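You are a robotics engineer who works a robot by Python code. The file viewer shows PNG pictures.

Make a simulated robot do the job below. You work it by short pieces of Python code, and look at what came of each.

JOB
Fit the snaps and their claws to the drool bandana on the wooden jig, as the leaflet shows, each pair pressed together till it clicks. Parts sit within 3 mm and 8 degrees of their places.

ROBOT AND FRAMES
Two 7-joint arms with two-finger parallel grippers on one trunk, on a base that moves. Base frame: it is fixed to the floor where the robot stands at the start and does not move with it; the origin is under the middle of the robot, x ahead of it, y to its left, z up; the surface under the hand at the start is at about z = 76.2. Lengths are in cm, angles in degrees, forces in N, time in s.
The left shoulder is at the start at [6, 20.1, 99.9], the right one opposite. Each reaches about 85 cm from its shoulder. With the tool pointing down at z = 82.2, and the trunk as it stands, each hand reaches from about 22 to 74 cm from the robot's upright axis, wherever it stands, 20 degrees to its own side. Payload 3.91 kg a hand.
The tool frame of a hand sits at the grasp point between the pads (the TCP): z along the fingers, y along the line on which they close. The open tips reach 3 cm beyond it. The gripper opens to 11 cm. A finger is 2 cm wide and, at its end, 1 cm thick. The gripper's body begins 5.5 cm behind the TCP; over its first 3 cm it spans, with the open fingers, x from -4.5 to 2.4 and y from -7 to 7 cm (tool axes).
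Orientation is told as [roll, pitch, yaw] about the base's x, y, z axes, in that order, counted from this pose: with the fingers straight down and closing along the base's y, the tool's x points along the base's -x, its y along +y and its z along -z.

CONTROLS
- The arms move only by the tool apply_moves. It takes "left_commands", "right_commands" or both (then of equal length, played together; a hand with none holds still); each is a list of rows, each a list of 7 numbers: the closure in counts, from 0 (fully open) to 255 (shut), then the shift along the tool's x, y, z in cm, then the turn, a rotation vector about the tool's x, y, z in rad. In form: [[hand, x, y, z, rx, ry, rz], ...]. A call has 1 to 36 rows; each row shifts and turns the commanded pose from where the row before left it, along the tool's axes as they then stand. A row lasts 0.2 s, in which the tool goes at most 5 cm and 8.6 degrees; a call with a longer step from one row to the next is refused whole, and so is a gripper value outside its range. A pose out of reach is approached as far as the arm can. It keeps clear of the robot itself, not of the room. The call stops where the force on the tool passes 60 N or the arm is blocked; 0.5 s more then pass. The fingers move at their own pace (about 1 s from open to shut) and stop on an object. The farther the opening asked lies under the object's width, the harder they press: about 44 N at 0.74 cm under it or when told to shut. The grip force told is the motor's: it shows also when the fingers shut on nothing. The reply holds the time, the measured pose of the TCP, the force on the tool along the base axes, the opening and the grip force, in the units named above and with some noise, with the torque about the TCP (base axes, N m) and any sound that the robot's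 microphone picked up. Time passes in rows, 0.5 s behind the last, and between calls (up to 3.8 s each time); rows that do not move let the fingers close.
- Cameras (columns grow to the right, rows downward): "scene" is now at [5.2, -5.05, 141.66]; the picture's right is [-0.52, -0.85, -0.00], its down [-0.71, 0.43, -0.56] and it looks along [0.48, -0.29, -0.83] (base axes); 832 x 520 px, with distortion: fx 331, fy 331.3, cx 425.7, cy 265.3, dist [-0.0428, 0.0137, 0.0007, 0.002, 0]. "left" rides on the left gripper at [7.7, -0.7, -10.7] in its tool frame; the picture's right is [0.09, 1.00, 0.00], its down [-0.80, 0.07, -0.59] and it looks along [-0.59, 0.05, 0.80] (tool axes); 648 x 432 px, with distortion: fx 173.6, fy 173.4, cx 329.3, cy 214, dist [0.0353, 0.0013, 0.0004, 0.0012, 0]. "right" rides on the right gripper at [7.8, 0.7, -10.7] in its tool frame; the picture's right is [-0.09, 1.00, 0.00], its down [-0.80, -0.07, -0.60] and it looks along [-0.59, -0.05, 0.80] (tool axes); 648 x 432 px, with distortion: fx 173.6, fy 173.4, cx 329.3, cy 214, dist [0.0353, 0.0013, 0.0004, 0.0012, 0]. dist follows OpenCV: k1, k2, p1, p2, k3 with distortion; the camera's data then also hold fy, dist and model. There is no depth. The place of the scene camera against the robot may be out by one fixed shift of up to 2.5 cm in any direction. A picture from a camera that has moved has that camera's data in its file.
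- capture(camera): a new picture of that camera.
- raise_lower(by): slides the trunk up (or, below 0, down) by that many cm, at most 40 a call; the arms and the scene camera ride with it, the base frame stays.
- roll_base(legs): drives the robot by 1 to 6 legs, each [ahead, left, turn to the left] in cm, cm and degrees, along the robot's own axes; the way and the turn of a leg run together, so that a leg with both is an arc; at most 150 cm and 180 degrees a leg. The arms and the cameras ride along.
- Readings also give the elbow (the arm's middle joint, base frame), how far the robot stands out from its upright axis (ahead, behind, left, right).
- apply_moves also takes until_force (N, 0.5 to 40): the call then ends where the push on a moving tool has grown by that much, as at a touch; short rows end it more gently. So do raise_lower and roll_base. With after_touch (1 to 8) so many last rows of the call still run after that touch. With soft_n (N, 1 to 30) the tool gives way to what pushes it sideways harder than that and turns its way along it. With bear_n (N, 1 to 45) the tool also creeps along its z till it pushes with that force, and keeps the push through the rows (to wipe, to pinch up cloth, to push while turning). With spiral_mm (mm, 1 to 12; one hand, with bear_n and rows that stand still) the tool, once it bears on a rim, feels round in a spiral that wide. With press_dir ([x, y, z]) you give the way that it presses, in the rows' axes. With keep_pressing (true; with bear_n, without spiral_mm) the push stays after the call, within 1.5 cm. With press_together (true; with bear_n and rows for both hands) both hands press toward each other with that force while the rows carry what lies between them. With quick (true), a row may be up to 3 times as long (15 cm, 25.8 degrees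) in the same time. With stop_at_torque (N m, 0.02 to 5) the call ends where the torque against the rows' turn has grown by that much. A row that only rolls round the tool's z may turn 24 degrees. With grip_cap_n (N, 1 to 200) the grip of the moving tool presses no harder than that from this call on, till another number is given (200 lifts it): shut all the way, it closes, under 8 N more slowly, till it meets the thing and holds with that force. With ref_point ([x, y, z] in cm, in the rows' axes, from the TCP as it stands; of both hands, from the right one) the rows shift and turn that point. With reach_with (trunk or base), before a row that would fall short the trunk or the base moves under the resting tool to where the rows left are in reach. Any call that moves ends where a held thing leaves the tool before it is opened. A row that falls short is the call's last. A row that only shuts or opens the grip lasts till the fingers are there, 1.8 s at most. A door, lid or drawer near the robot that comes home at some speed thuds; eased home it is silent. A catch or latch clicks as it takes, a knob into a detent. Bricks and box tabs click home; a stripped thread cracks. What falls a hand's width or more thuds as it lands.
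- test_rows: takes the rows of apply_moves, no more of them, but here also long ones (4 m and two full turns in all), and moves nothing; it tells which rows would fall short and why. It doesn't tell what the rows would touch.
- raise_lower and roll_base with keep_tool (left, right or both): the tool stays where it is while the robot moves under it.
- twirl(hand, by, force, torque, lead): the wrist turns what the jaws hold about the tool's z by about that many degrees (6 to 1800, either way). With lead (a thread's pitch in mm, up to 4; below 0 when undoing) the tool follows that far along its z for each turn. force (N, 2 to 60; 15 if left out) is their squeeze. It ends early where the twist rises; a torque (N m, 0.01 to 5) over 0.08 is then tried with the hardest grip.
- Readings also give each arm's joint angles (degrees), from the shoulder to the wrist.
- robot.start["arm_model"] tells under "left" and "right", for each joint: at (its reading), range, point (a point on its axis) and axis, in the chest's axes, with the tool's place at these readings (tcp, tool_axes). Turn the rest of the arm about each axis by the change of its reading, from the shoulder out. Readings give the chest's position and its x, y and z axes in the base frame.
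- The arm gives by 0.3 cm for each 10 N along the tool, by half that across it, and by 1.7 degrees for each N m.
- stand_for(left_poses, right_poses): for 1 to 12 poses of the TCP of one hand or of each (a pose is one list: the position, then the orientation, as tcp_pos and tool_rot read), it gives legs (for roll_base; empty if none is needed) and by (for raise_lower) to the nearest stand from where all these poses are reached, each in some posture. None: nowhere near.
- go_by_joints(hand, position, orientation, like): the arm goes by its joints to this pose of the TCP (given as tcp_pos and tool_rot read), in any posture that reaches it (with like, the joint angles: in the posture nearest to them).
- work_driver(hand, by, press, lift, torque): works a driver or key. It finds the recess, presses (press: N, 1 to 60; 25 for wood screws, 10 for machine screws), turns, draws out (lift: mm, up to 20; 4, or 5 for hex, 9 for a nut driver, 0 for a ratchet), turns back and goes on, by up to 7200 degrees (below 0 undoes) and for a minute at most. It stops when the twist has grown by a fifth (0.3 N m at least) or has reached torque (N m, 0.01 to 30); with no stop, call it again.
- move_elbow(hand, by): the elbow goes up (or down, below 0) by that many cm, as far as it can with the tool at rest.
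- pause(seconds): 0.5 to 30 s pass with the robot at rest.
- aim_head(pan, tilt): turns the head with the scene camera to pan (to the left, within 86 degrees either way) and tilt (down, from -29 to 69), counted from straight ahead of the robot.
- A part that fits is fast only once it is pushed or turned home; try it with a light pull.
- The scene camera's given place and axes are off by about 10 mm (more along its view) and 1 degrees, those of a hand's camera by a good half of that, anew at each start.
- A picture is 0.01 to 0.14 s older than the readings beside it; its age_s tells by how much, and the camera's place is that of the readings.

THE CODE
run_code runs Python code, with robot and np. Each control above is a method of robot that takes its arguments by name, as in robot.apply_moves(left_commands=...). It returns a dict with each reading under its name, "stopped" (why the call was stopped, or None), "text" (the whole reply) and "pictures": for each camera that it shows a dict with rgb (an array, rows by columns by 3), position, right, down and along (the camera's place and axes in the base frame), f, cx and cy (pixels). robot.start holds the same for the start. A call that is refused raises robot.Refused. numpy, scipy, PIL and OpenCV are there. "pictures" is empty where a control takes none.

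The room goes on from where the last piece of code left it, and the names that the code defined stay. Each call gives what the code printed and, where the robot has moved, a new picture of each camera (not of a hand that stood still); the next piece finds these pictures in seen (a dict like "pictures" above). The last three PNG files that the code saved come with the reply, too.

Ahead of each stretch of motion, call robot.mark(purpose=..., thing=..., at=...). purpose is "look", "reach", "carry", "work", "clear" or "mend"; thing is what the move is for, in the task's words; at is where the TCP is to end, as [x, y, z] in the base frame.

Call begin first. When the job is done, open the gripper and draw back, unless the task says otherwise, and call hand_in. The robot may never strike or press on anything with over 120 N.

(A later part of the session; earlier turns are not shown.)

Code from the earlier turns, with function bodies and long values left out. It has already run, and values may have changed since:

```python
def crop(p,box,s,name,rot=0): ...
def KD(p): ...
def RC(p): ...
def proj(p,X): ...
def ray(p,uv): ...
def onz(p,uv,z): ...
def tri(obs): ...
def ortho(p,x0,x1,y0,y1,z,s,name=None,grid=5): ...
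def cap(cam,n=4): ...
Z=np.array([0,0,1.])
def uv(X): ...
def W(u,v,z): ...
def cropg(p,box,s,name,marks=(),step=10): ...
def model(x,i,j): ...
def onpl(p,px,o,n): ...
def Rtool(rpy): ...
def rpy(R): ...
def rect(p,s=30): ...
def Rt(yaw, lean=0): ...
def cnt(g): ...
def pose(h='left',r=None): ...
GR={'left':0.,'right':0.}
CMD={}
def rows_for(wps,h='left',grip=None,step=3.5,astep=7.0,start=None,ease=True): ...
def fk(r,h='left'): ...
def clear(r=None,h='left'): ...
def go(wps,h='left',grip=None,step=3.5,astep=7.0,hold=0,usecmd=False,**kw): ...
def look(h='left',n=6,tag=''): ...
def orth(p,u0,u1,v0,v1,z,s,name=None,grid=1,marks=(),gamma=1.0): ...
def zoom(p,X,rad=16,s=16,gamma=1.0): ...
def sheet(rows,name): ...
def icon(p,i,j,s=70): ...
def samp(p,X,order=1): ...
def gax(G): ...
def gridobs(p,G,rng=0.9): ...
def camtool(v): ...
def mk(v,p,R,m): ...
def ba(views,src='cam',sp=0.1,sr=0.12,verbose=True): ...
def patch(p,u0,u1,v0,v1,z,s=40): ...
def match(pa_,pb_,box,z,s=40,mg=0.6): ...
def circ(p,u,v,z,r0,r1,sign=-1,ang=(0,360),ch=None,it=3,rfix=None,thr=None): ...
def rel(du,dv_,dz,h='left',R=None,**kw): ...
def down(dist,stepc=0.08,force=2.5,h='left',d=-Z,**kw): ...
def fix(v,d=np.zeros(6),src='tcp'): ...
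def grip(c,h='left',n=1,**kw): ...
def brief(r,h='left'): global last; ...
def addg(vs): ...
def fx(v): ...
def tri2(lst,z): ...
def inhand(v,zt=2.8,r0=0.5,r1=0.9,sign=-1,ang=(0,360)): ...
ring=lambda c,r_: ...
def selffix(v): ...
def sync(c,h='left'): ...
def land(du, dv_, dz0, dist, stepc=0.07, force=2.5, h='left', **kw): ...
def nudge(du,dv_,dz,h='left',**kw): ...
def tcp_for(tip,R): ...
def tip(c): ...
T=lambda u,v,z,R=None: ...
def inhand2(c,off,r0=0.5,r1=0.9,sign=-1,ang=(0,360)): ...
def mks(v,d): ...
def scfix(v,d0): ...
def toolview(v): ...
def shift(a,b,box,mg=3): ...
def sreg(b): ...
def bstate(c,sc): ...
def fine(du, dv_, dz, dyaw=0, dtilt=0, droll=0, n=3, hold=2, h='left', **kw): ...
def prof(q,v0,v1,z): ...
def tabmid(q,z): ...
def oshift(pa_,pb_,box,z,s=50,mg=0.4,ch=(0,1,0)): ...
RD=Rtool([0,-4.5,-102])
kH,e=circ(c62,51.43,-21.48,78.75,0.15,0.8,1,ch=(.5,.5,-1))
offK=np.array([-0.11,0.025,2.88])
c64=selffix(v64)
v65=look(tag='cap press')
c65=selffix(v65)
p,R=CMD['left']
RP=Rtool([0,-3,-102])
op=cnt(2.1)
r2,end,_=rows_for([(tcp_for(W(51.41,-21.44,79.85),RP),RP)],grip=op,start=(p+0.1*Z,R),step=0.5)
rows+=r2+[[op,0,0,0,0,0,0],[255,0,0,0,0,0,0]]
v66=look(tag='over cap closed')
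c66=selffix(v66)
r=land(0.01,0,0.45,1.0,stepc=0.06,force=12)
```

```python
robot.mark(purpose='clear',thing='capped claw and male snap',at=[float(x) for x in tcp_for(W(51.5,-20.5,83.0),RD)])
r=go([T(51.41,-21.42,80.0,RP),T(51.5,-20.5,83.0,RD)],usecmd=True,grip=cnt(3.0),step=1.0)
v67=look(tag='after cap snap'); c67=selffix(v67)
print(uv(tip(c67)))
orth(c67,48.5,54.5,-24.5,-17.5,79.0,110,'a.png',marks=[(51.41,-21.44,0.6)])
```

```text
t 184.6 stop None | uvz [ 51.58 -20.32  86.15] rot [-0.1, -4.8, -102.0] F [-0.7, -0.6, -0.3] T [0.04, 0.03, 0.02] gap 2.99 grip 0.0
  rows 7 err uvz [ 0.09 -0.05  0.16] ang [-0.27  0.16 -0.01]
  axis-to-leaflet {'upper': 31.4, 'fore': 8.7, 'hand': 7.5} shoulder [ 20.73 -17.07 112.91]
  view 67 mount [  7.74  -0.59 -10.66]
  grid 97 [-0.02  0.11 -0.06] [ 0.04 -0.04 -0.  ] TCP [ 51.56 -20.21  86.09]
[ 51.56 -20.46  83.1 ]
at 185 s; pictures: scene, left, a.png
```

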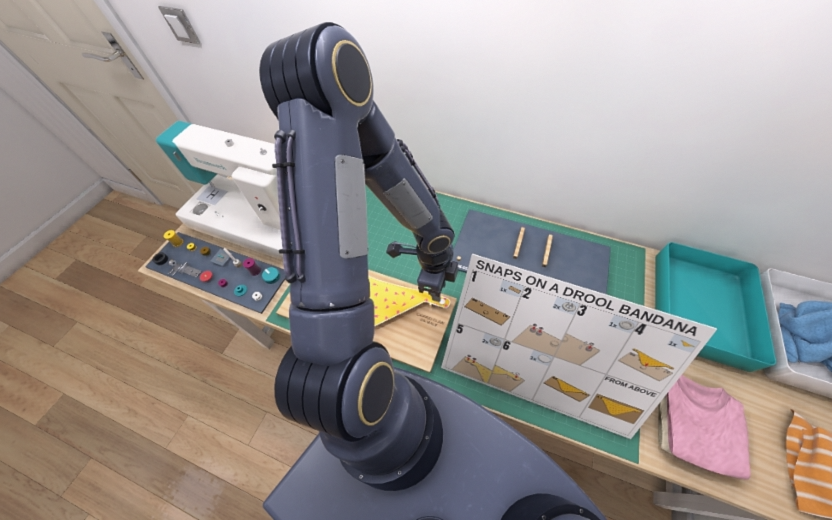

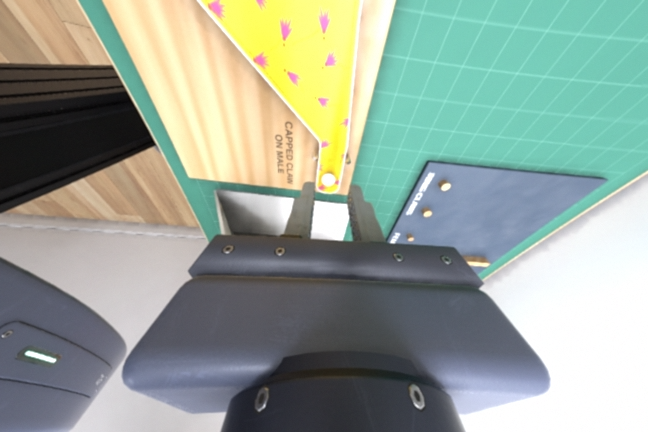

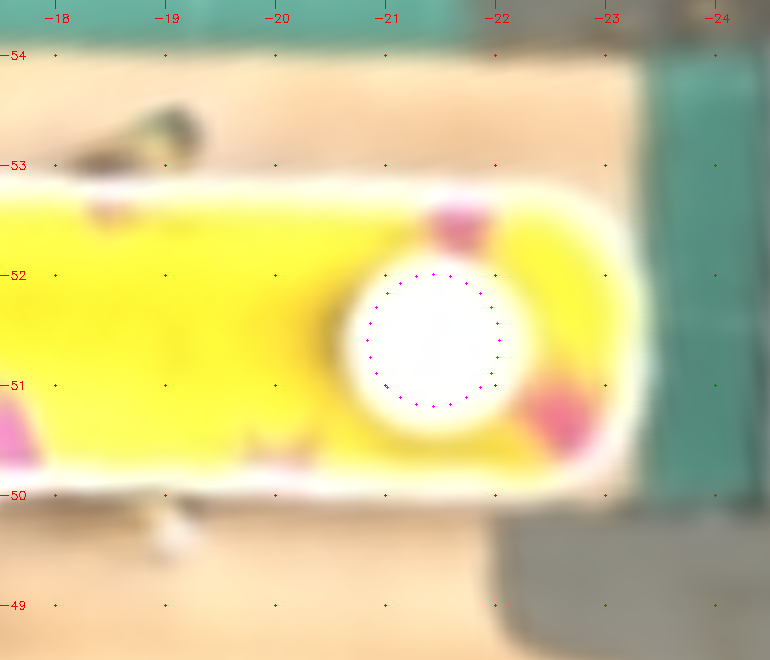

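```python
wps=[(W(51.8,-15.0,90.5),RD),(W(50.0,4.0,98.0),Rtool([0,-4.5,-98]))]
rows,end,pts=rows_for(wps,'left',0,3.5,7.0,start=CMD['left'])
print(len(rows),[r_[0] for r_ in rows])
t=robot.test_rows(left_commands=rows); print(t['text'][:800])
```

```text
10 [0.0, 0.0, 0.0, 0.0, 0.0, 0.0, 0.0, 0.0, 0.0, 0.0]
every row is in reach
at 185 s; pictures: scene
```

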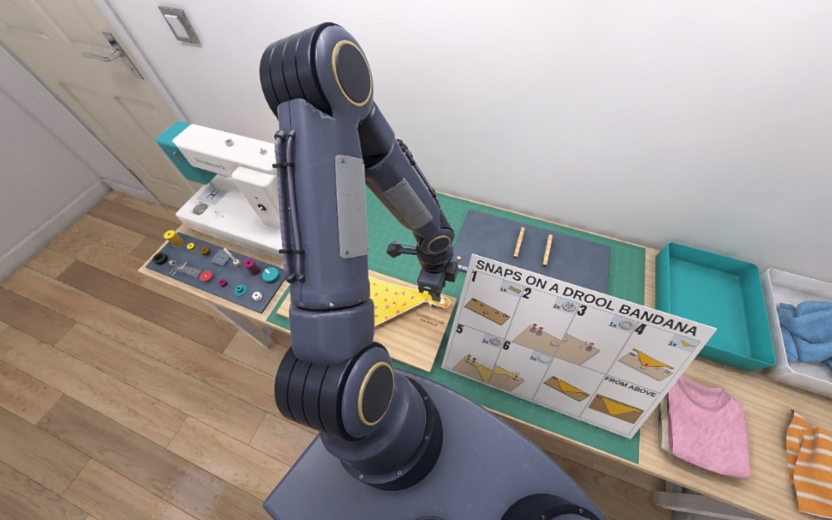

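```python
wps=[(W(51.8,-15.0,90.0),RD),(W(50.0,4.0,95.0),Rtool([0,-4.5,-100]))]
robot.mark(purpose='clear',thing='drool bandana with its snaps',at=[float(x) for x in wps[-1][0]])
r=go(wps,usecmd=True,grip=0,step=3.0)
v68=look(tag='final'); c68=selffix(v68)
orth(c68,30,60,-27,22,78.85,22,'a.png',marks=[(51.41,-21.44,0.6),(51.97,15.05,0.6),(51.93,12.46,0.6)])
orth(c68,48.5,55.5,8.5,18.5,79.1,90,'b.png',marks=[(51.97,15.05,0.6),(51.93,12.46,0.6)])
```

```text
t 187.2 stop None | uvz [50.12  4.05 95.23] rot [-0.2, -4.9, -100.2] F [0.9, -0.2, -0.1] T [0.0, -0.04, 0.0] gap 11.0 grip 0.1
  rows 11 err uvz [0.12 0.05 0.23] ang [-0.36  0.27 -0.22]
  axis-to-leaflet {'upper': 33.2, 'fore': 34.7, 'hand': 30.7} shoulder [ 20.8  -16.94 113.11]
  view 68 mount [  7.89  -0.65 -10.55]
  grid 301 [-0.07  0.08 -0.08] [-0.06  0.01  0.13] TCP [50.05  4.13 95.15]
at 187 s; pictures: scene, left, a.png, b.png
```

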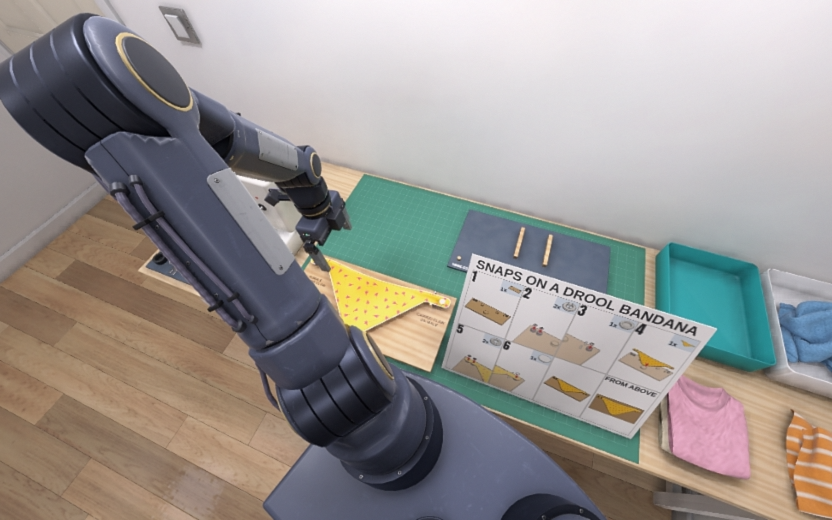

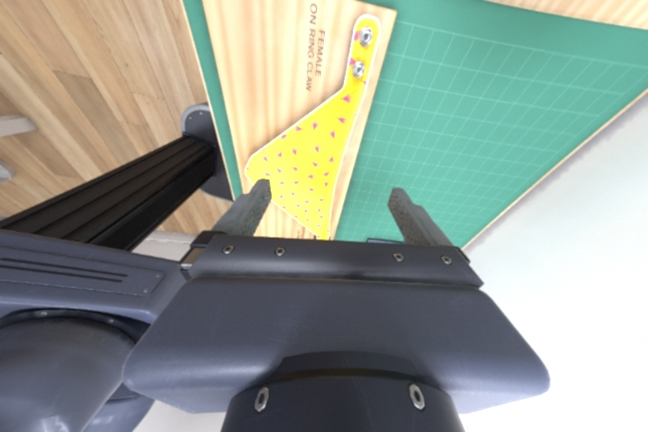

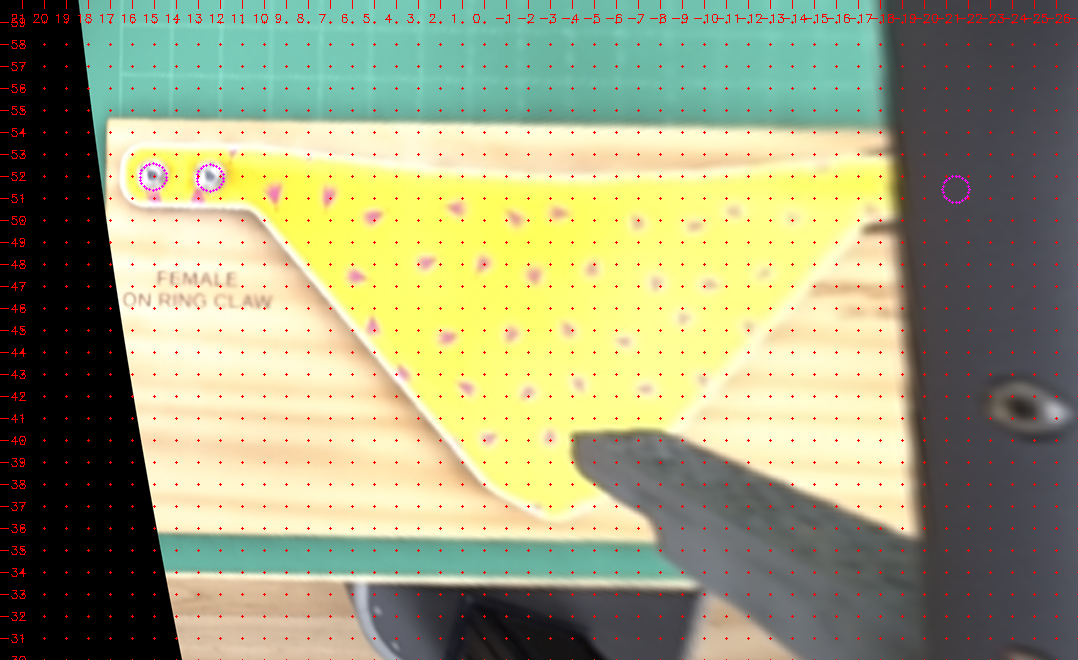

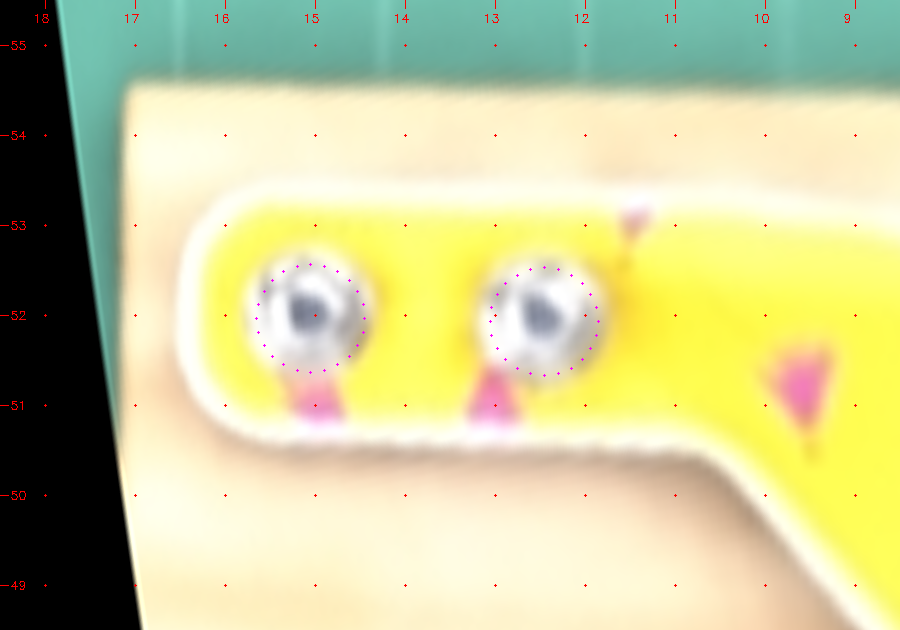

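```python
import cv2
from PIL import Image
ims=[robot.capture(camera='scene') for _ in range(6)]
def getrgb(x):
    return x['pictures']['scene']['rgb'] if 'pictures' in x else x['rgb']
a=np.mean([getrgb(x).astype(float) for x in ims],0).astype(np.uint8)
Image.fromarray(cv2.resize(a[245:445,435:725],None,fx=4.5,fy=4.5,interpolation=cv2.INTER_CUBIC)).save('a.png')
Image.fromarray(cv2.resize(a[235:380,290:480],None,fx=6,fy=6,interpolation=cv2.INTER_CUBIC)).save('b.png')
```

```text
at 187 s; pictures: a.png, b.png
```

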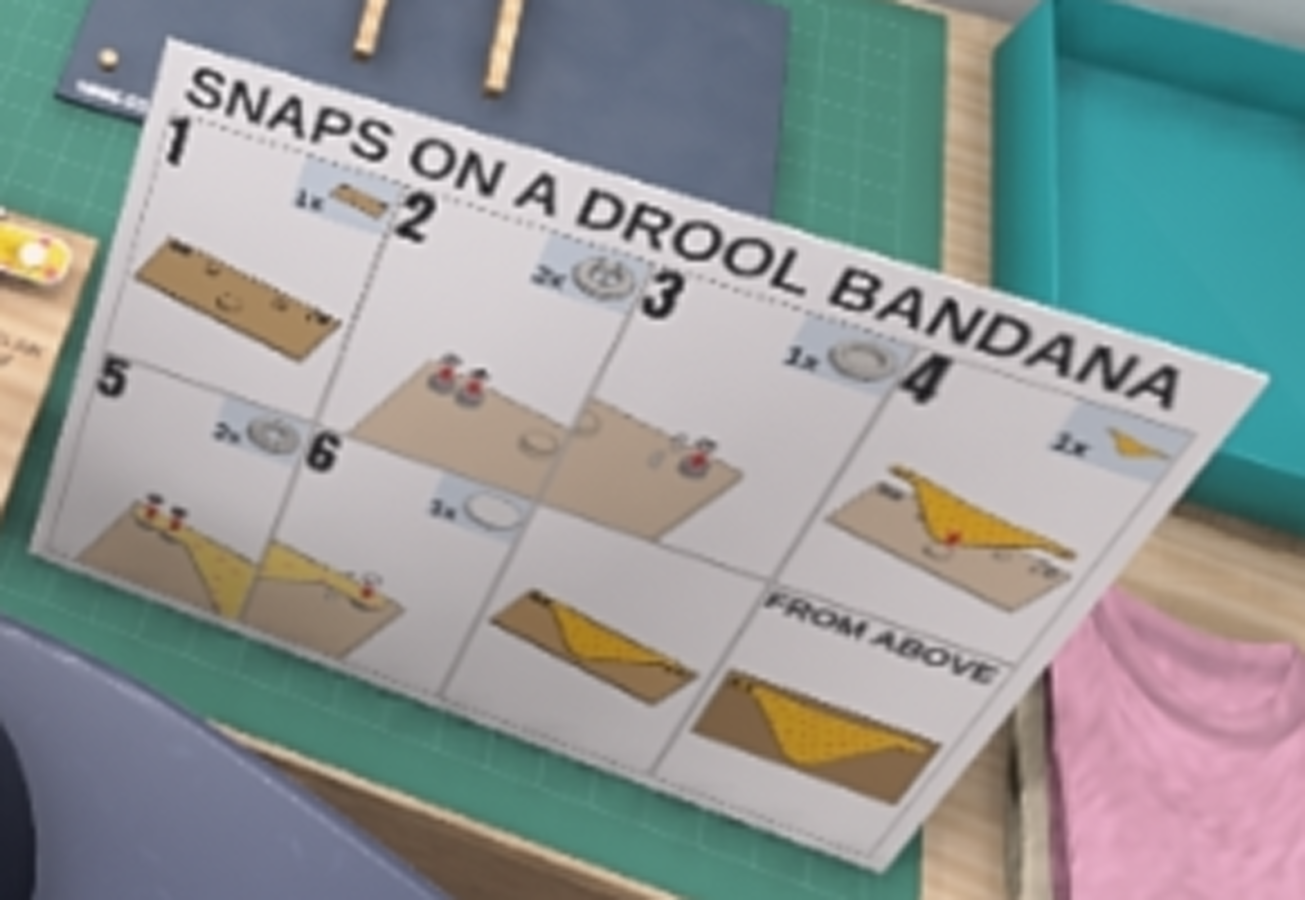

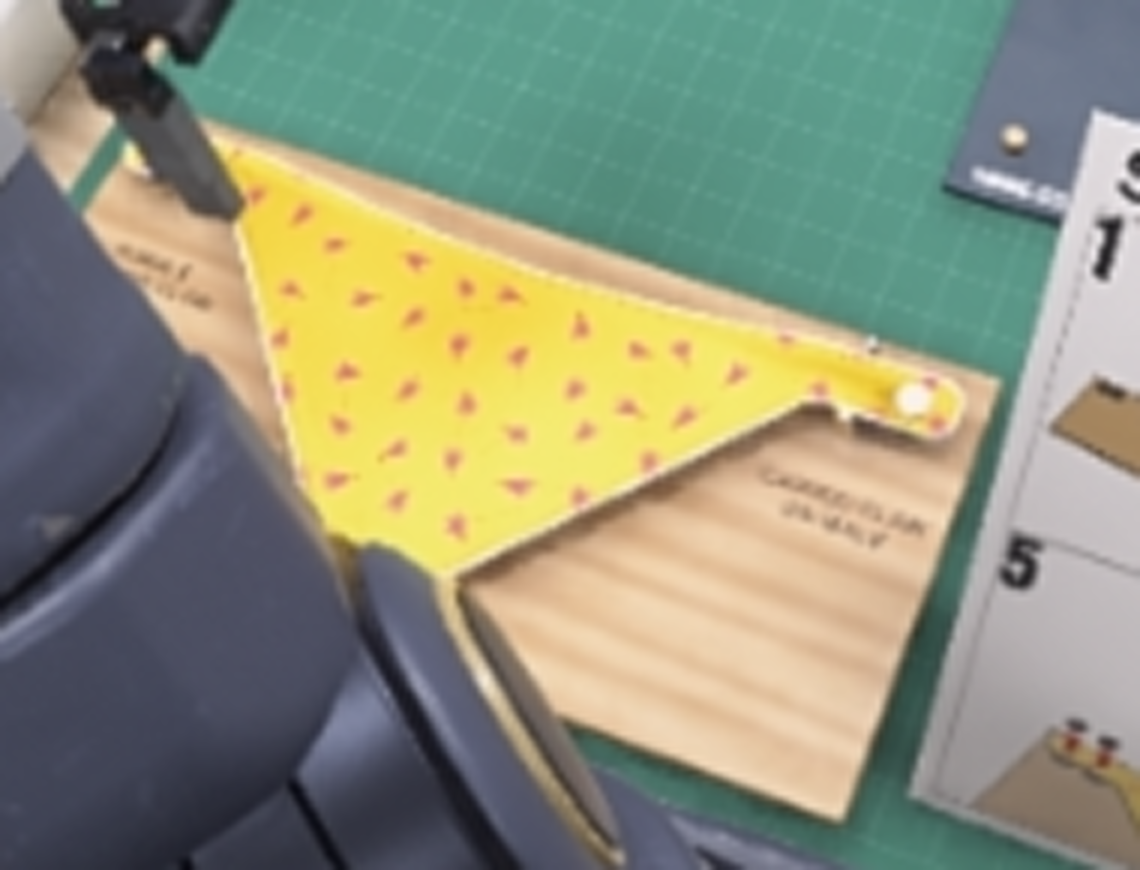

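Request:
hand_in()

```text
Handed in.
```

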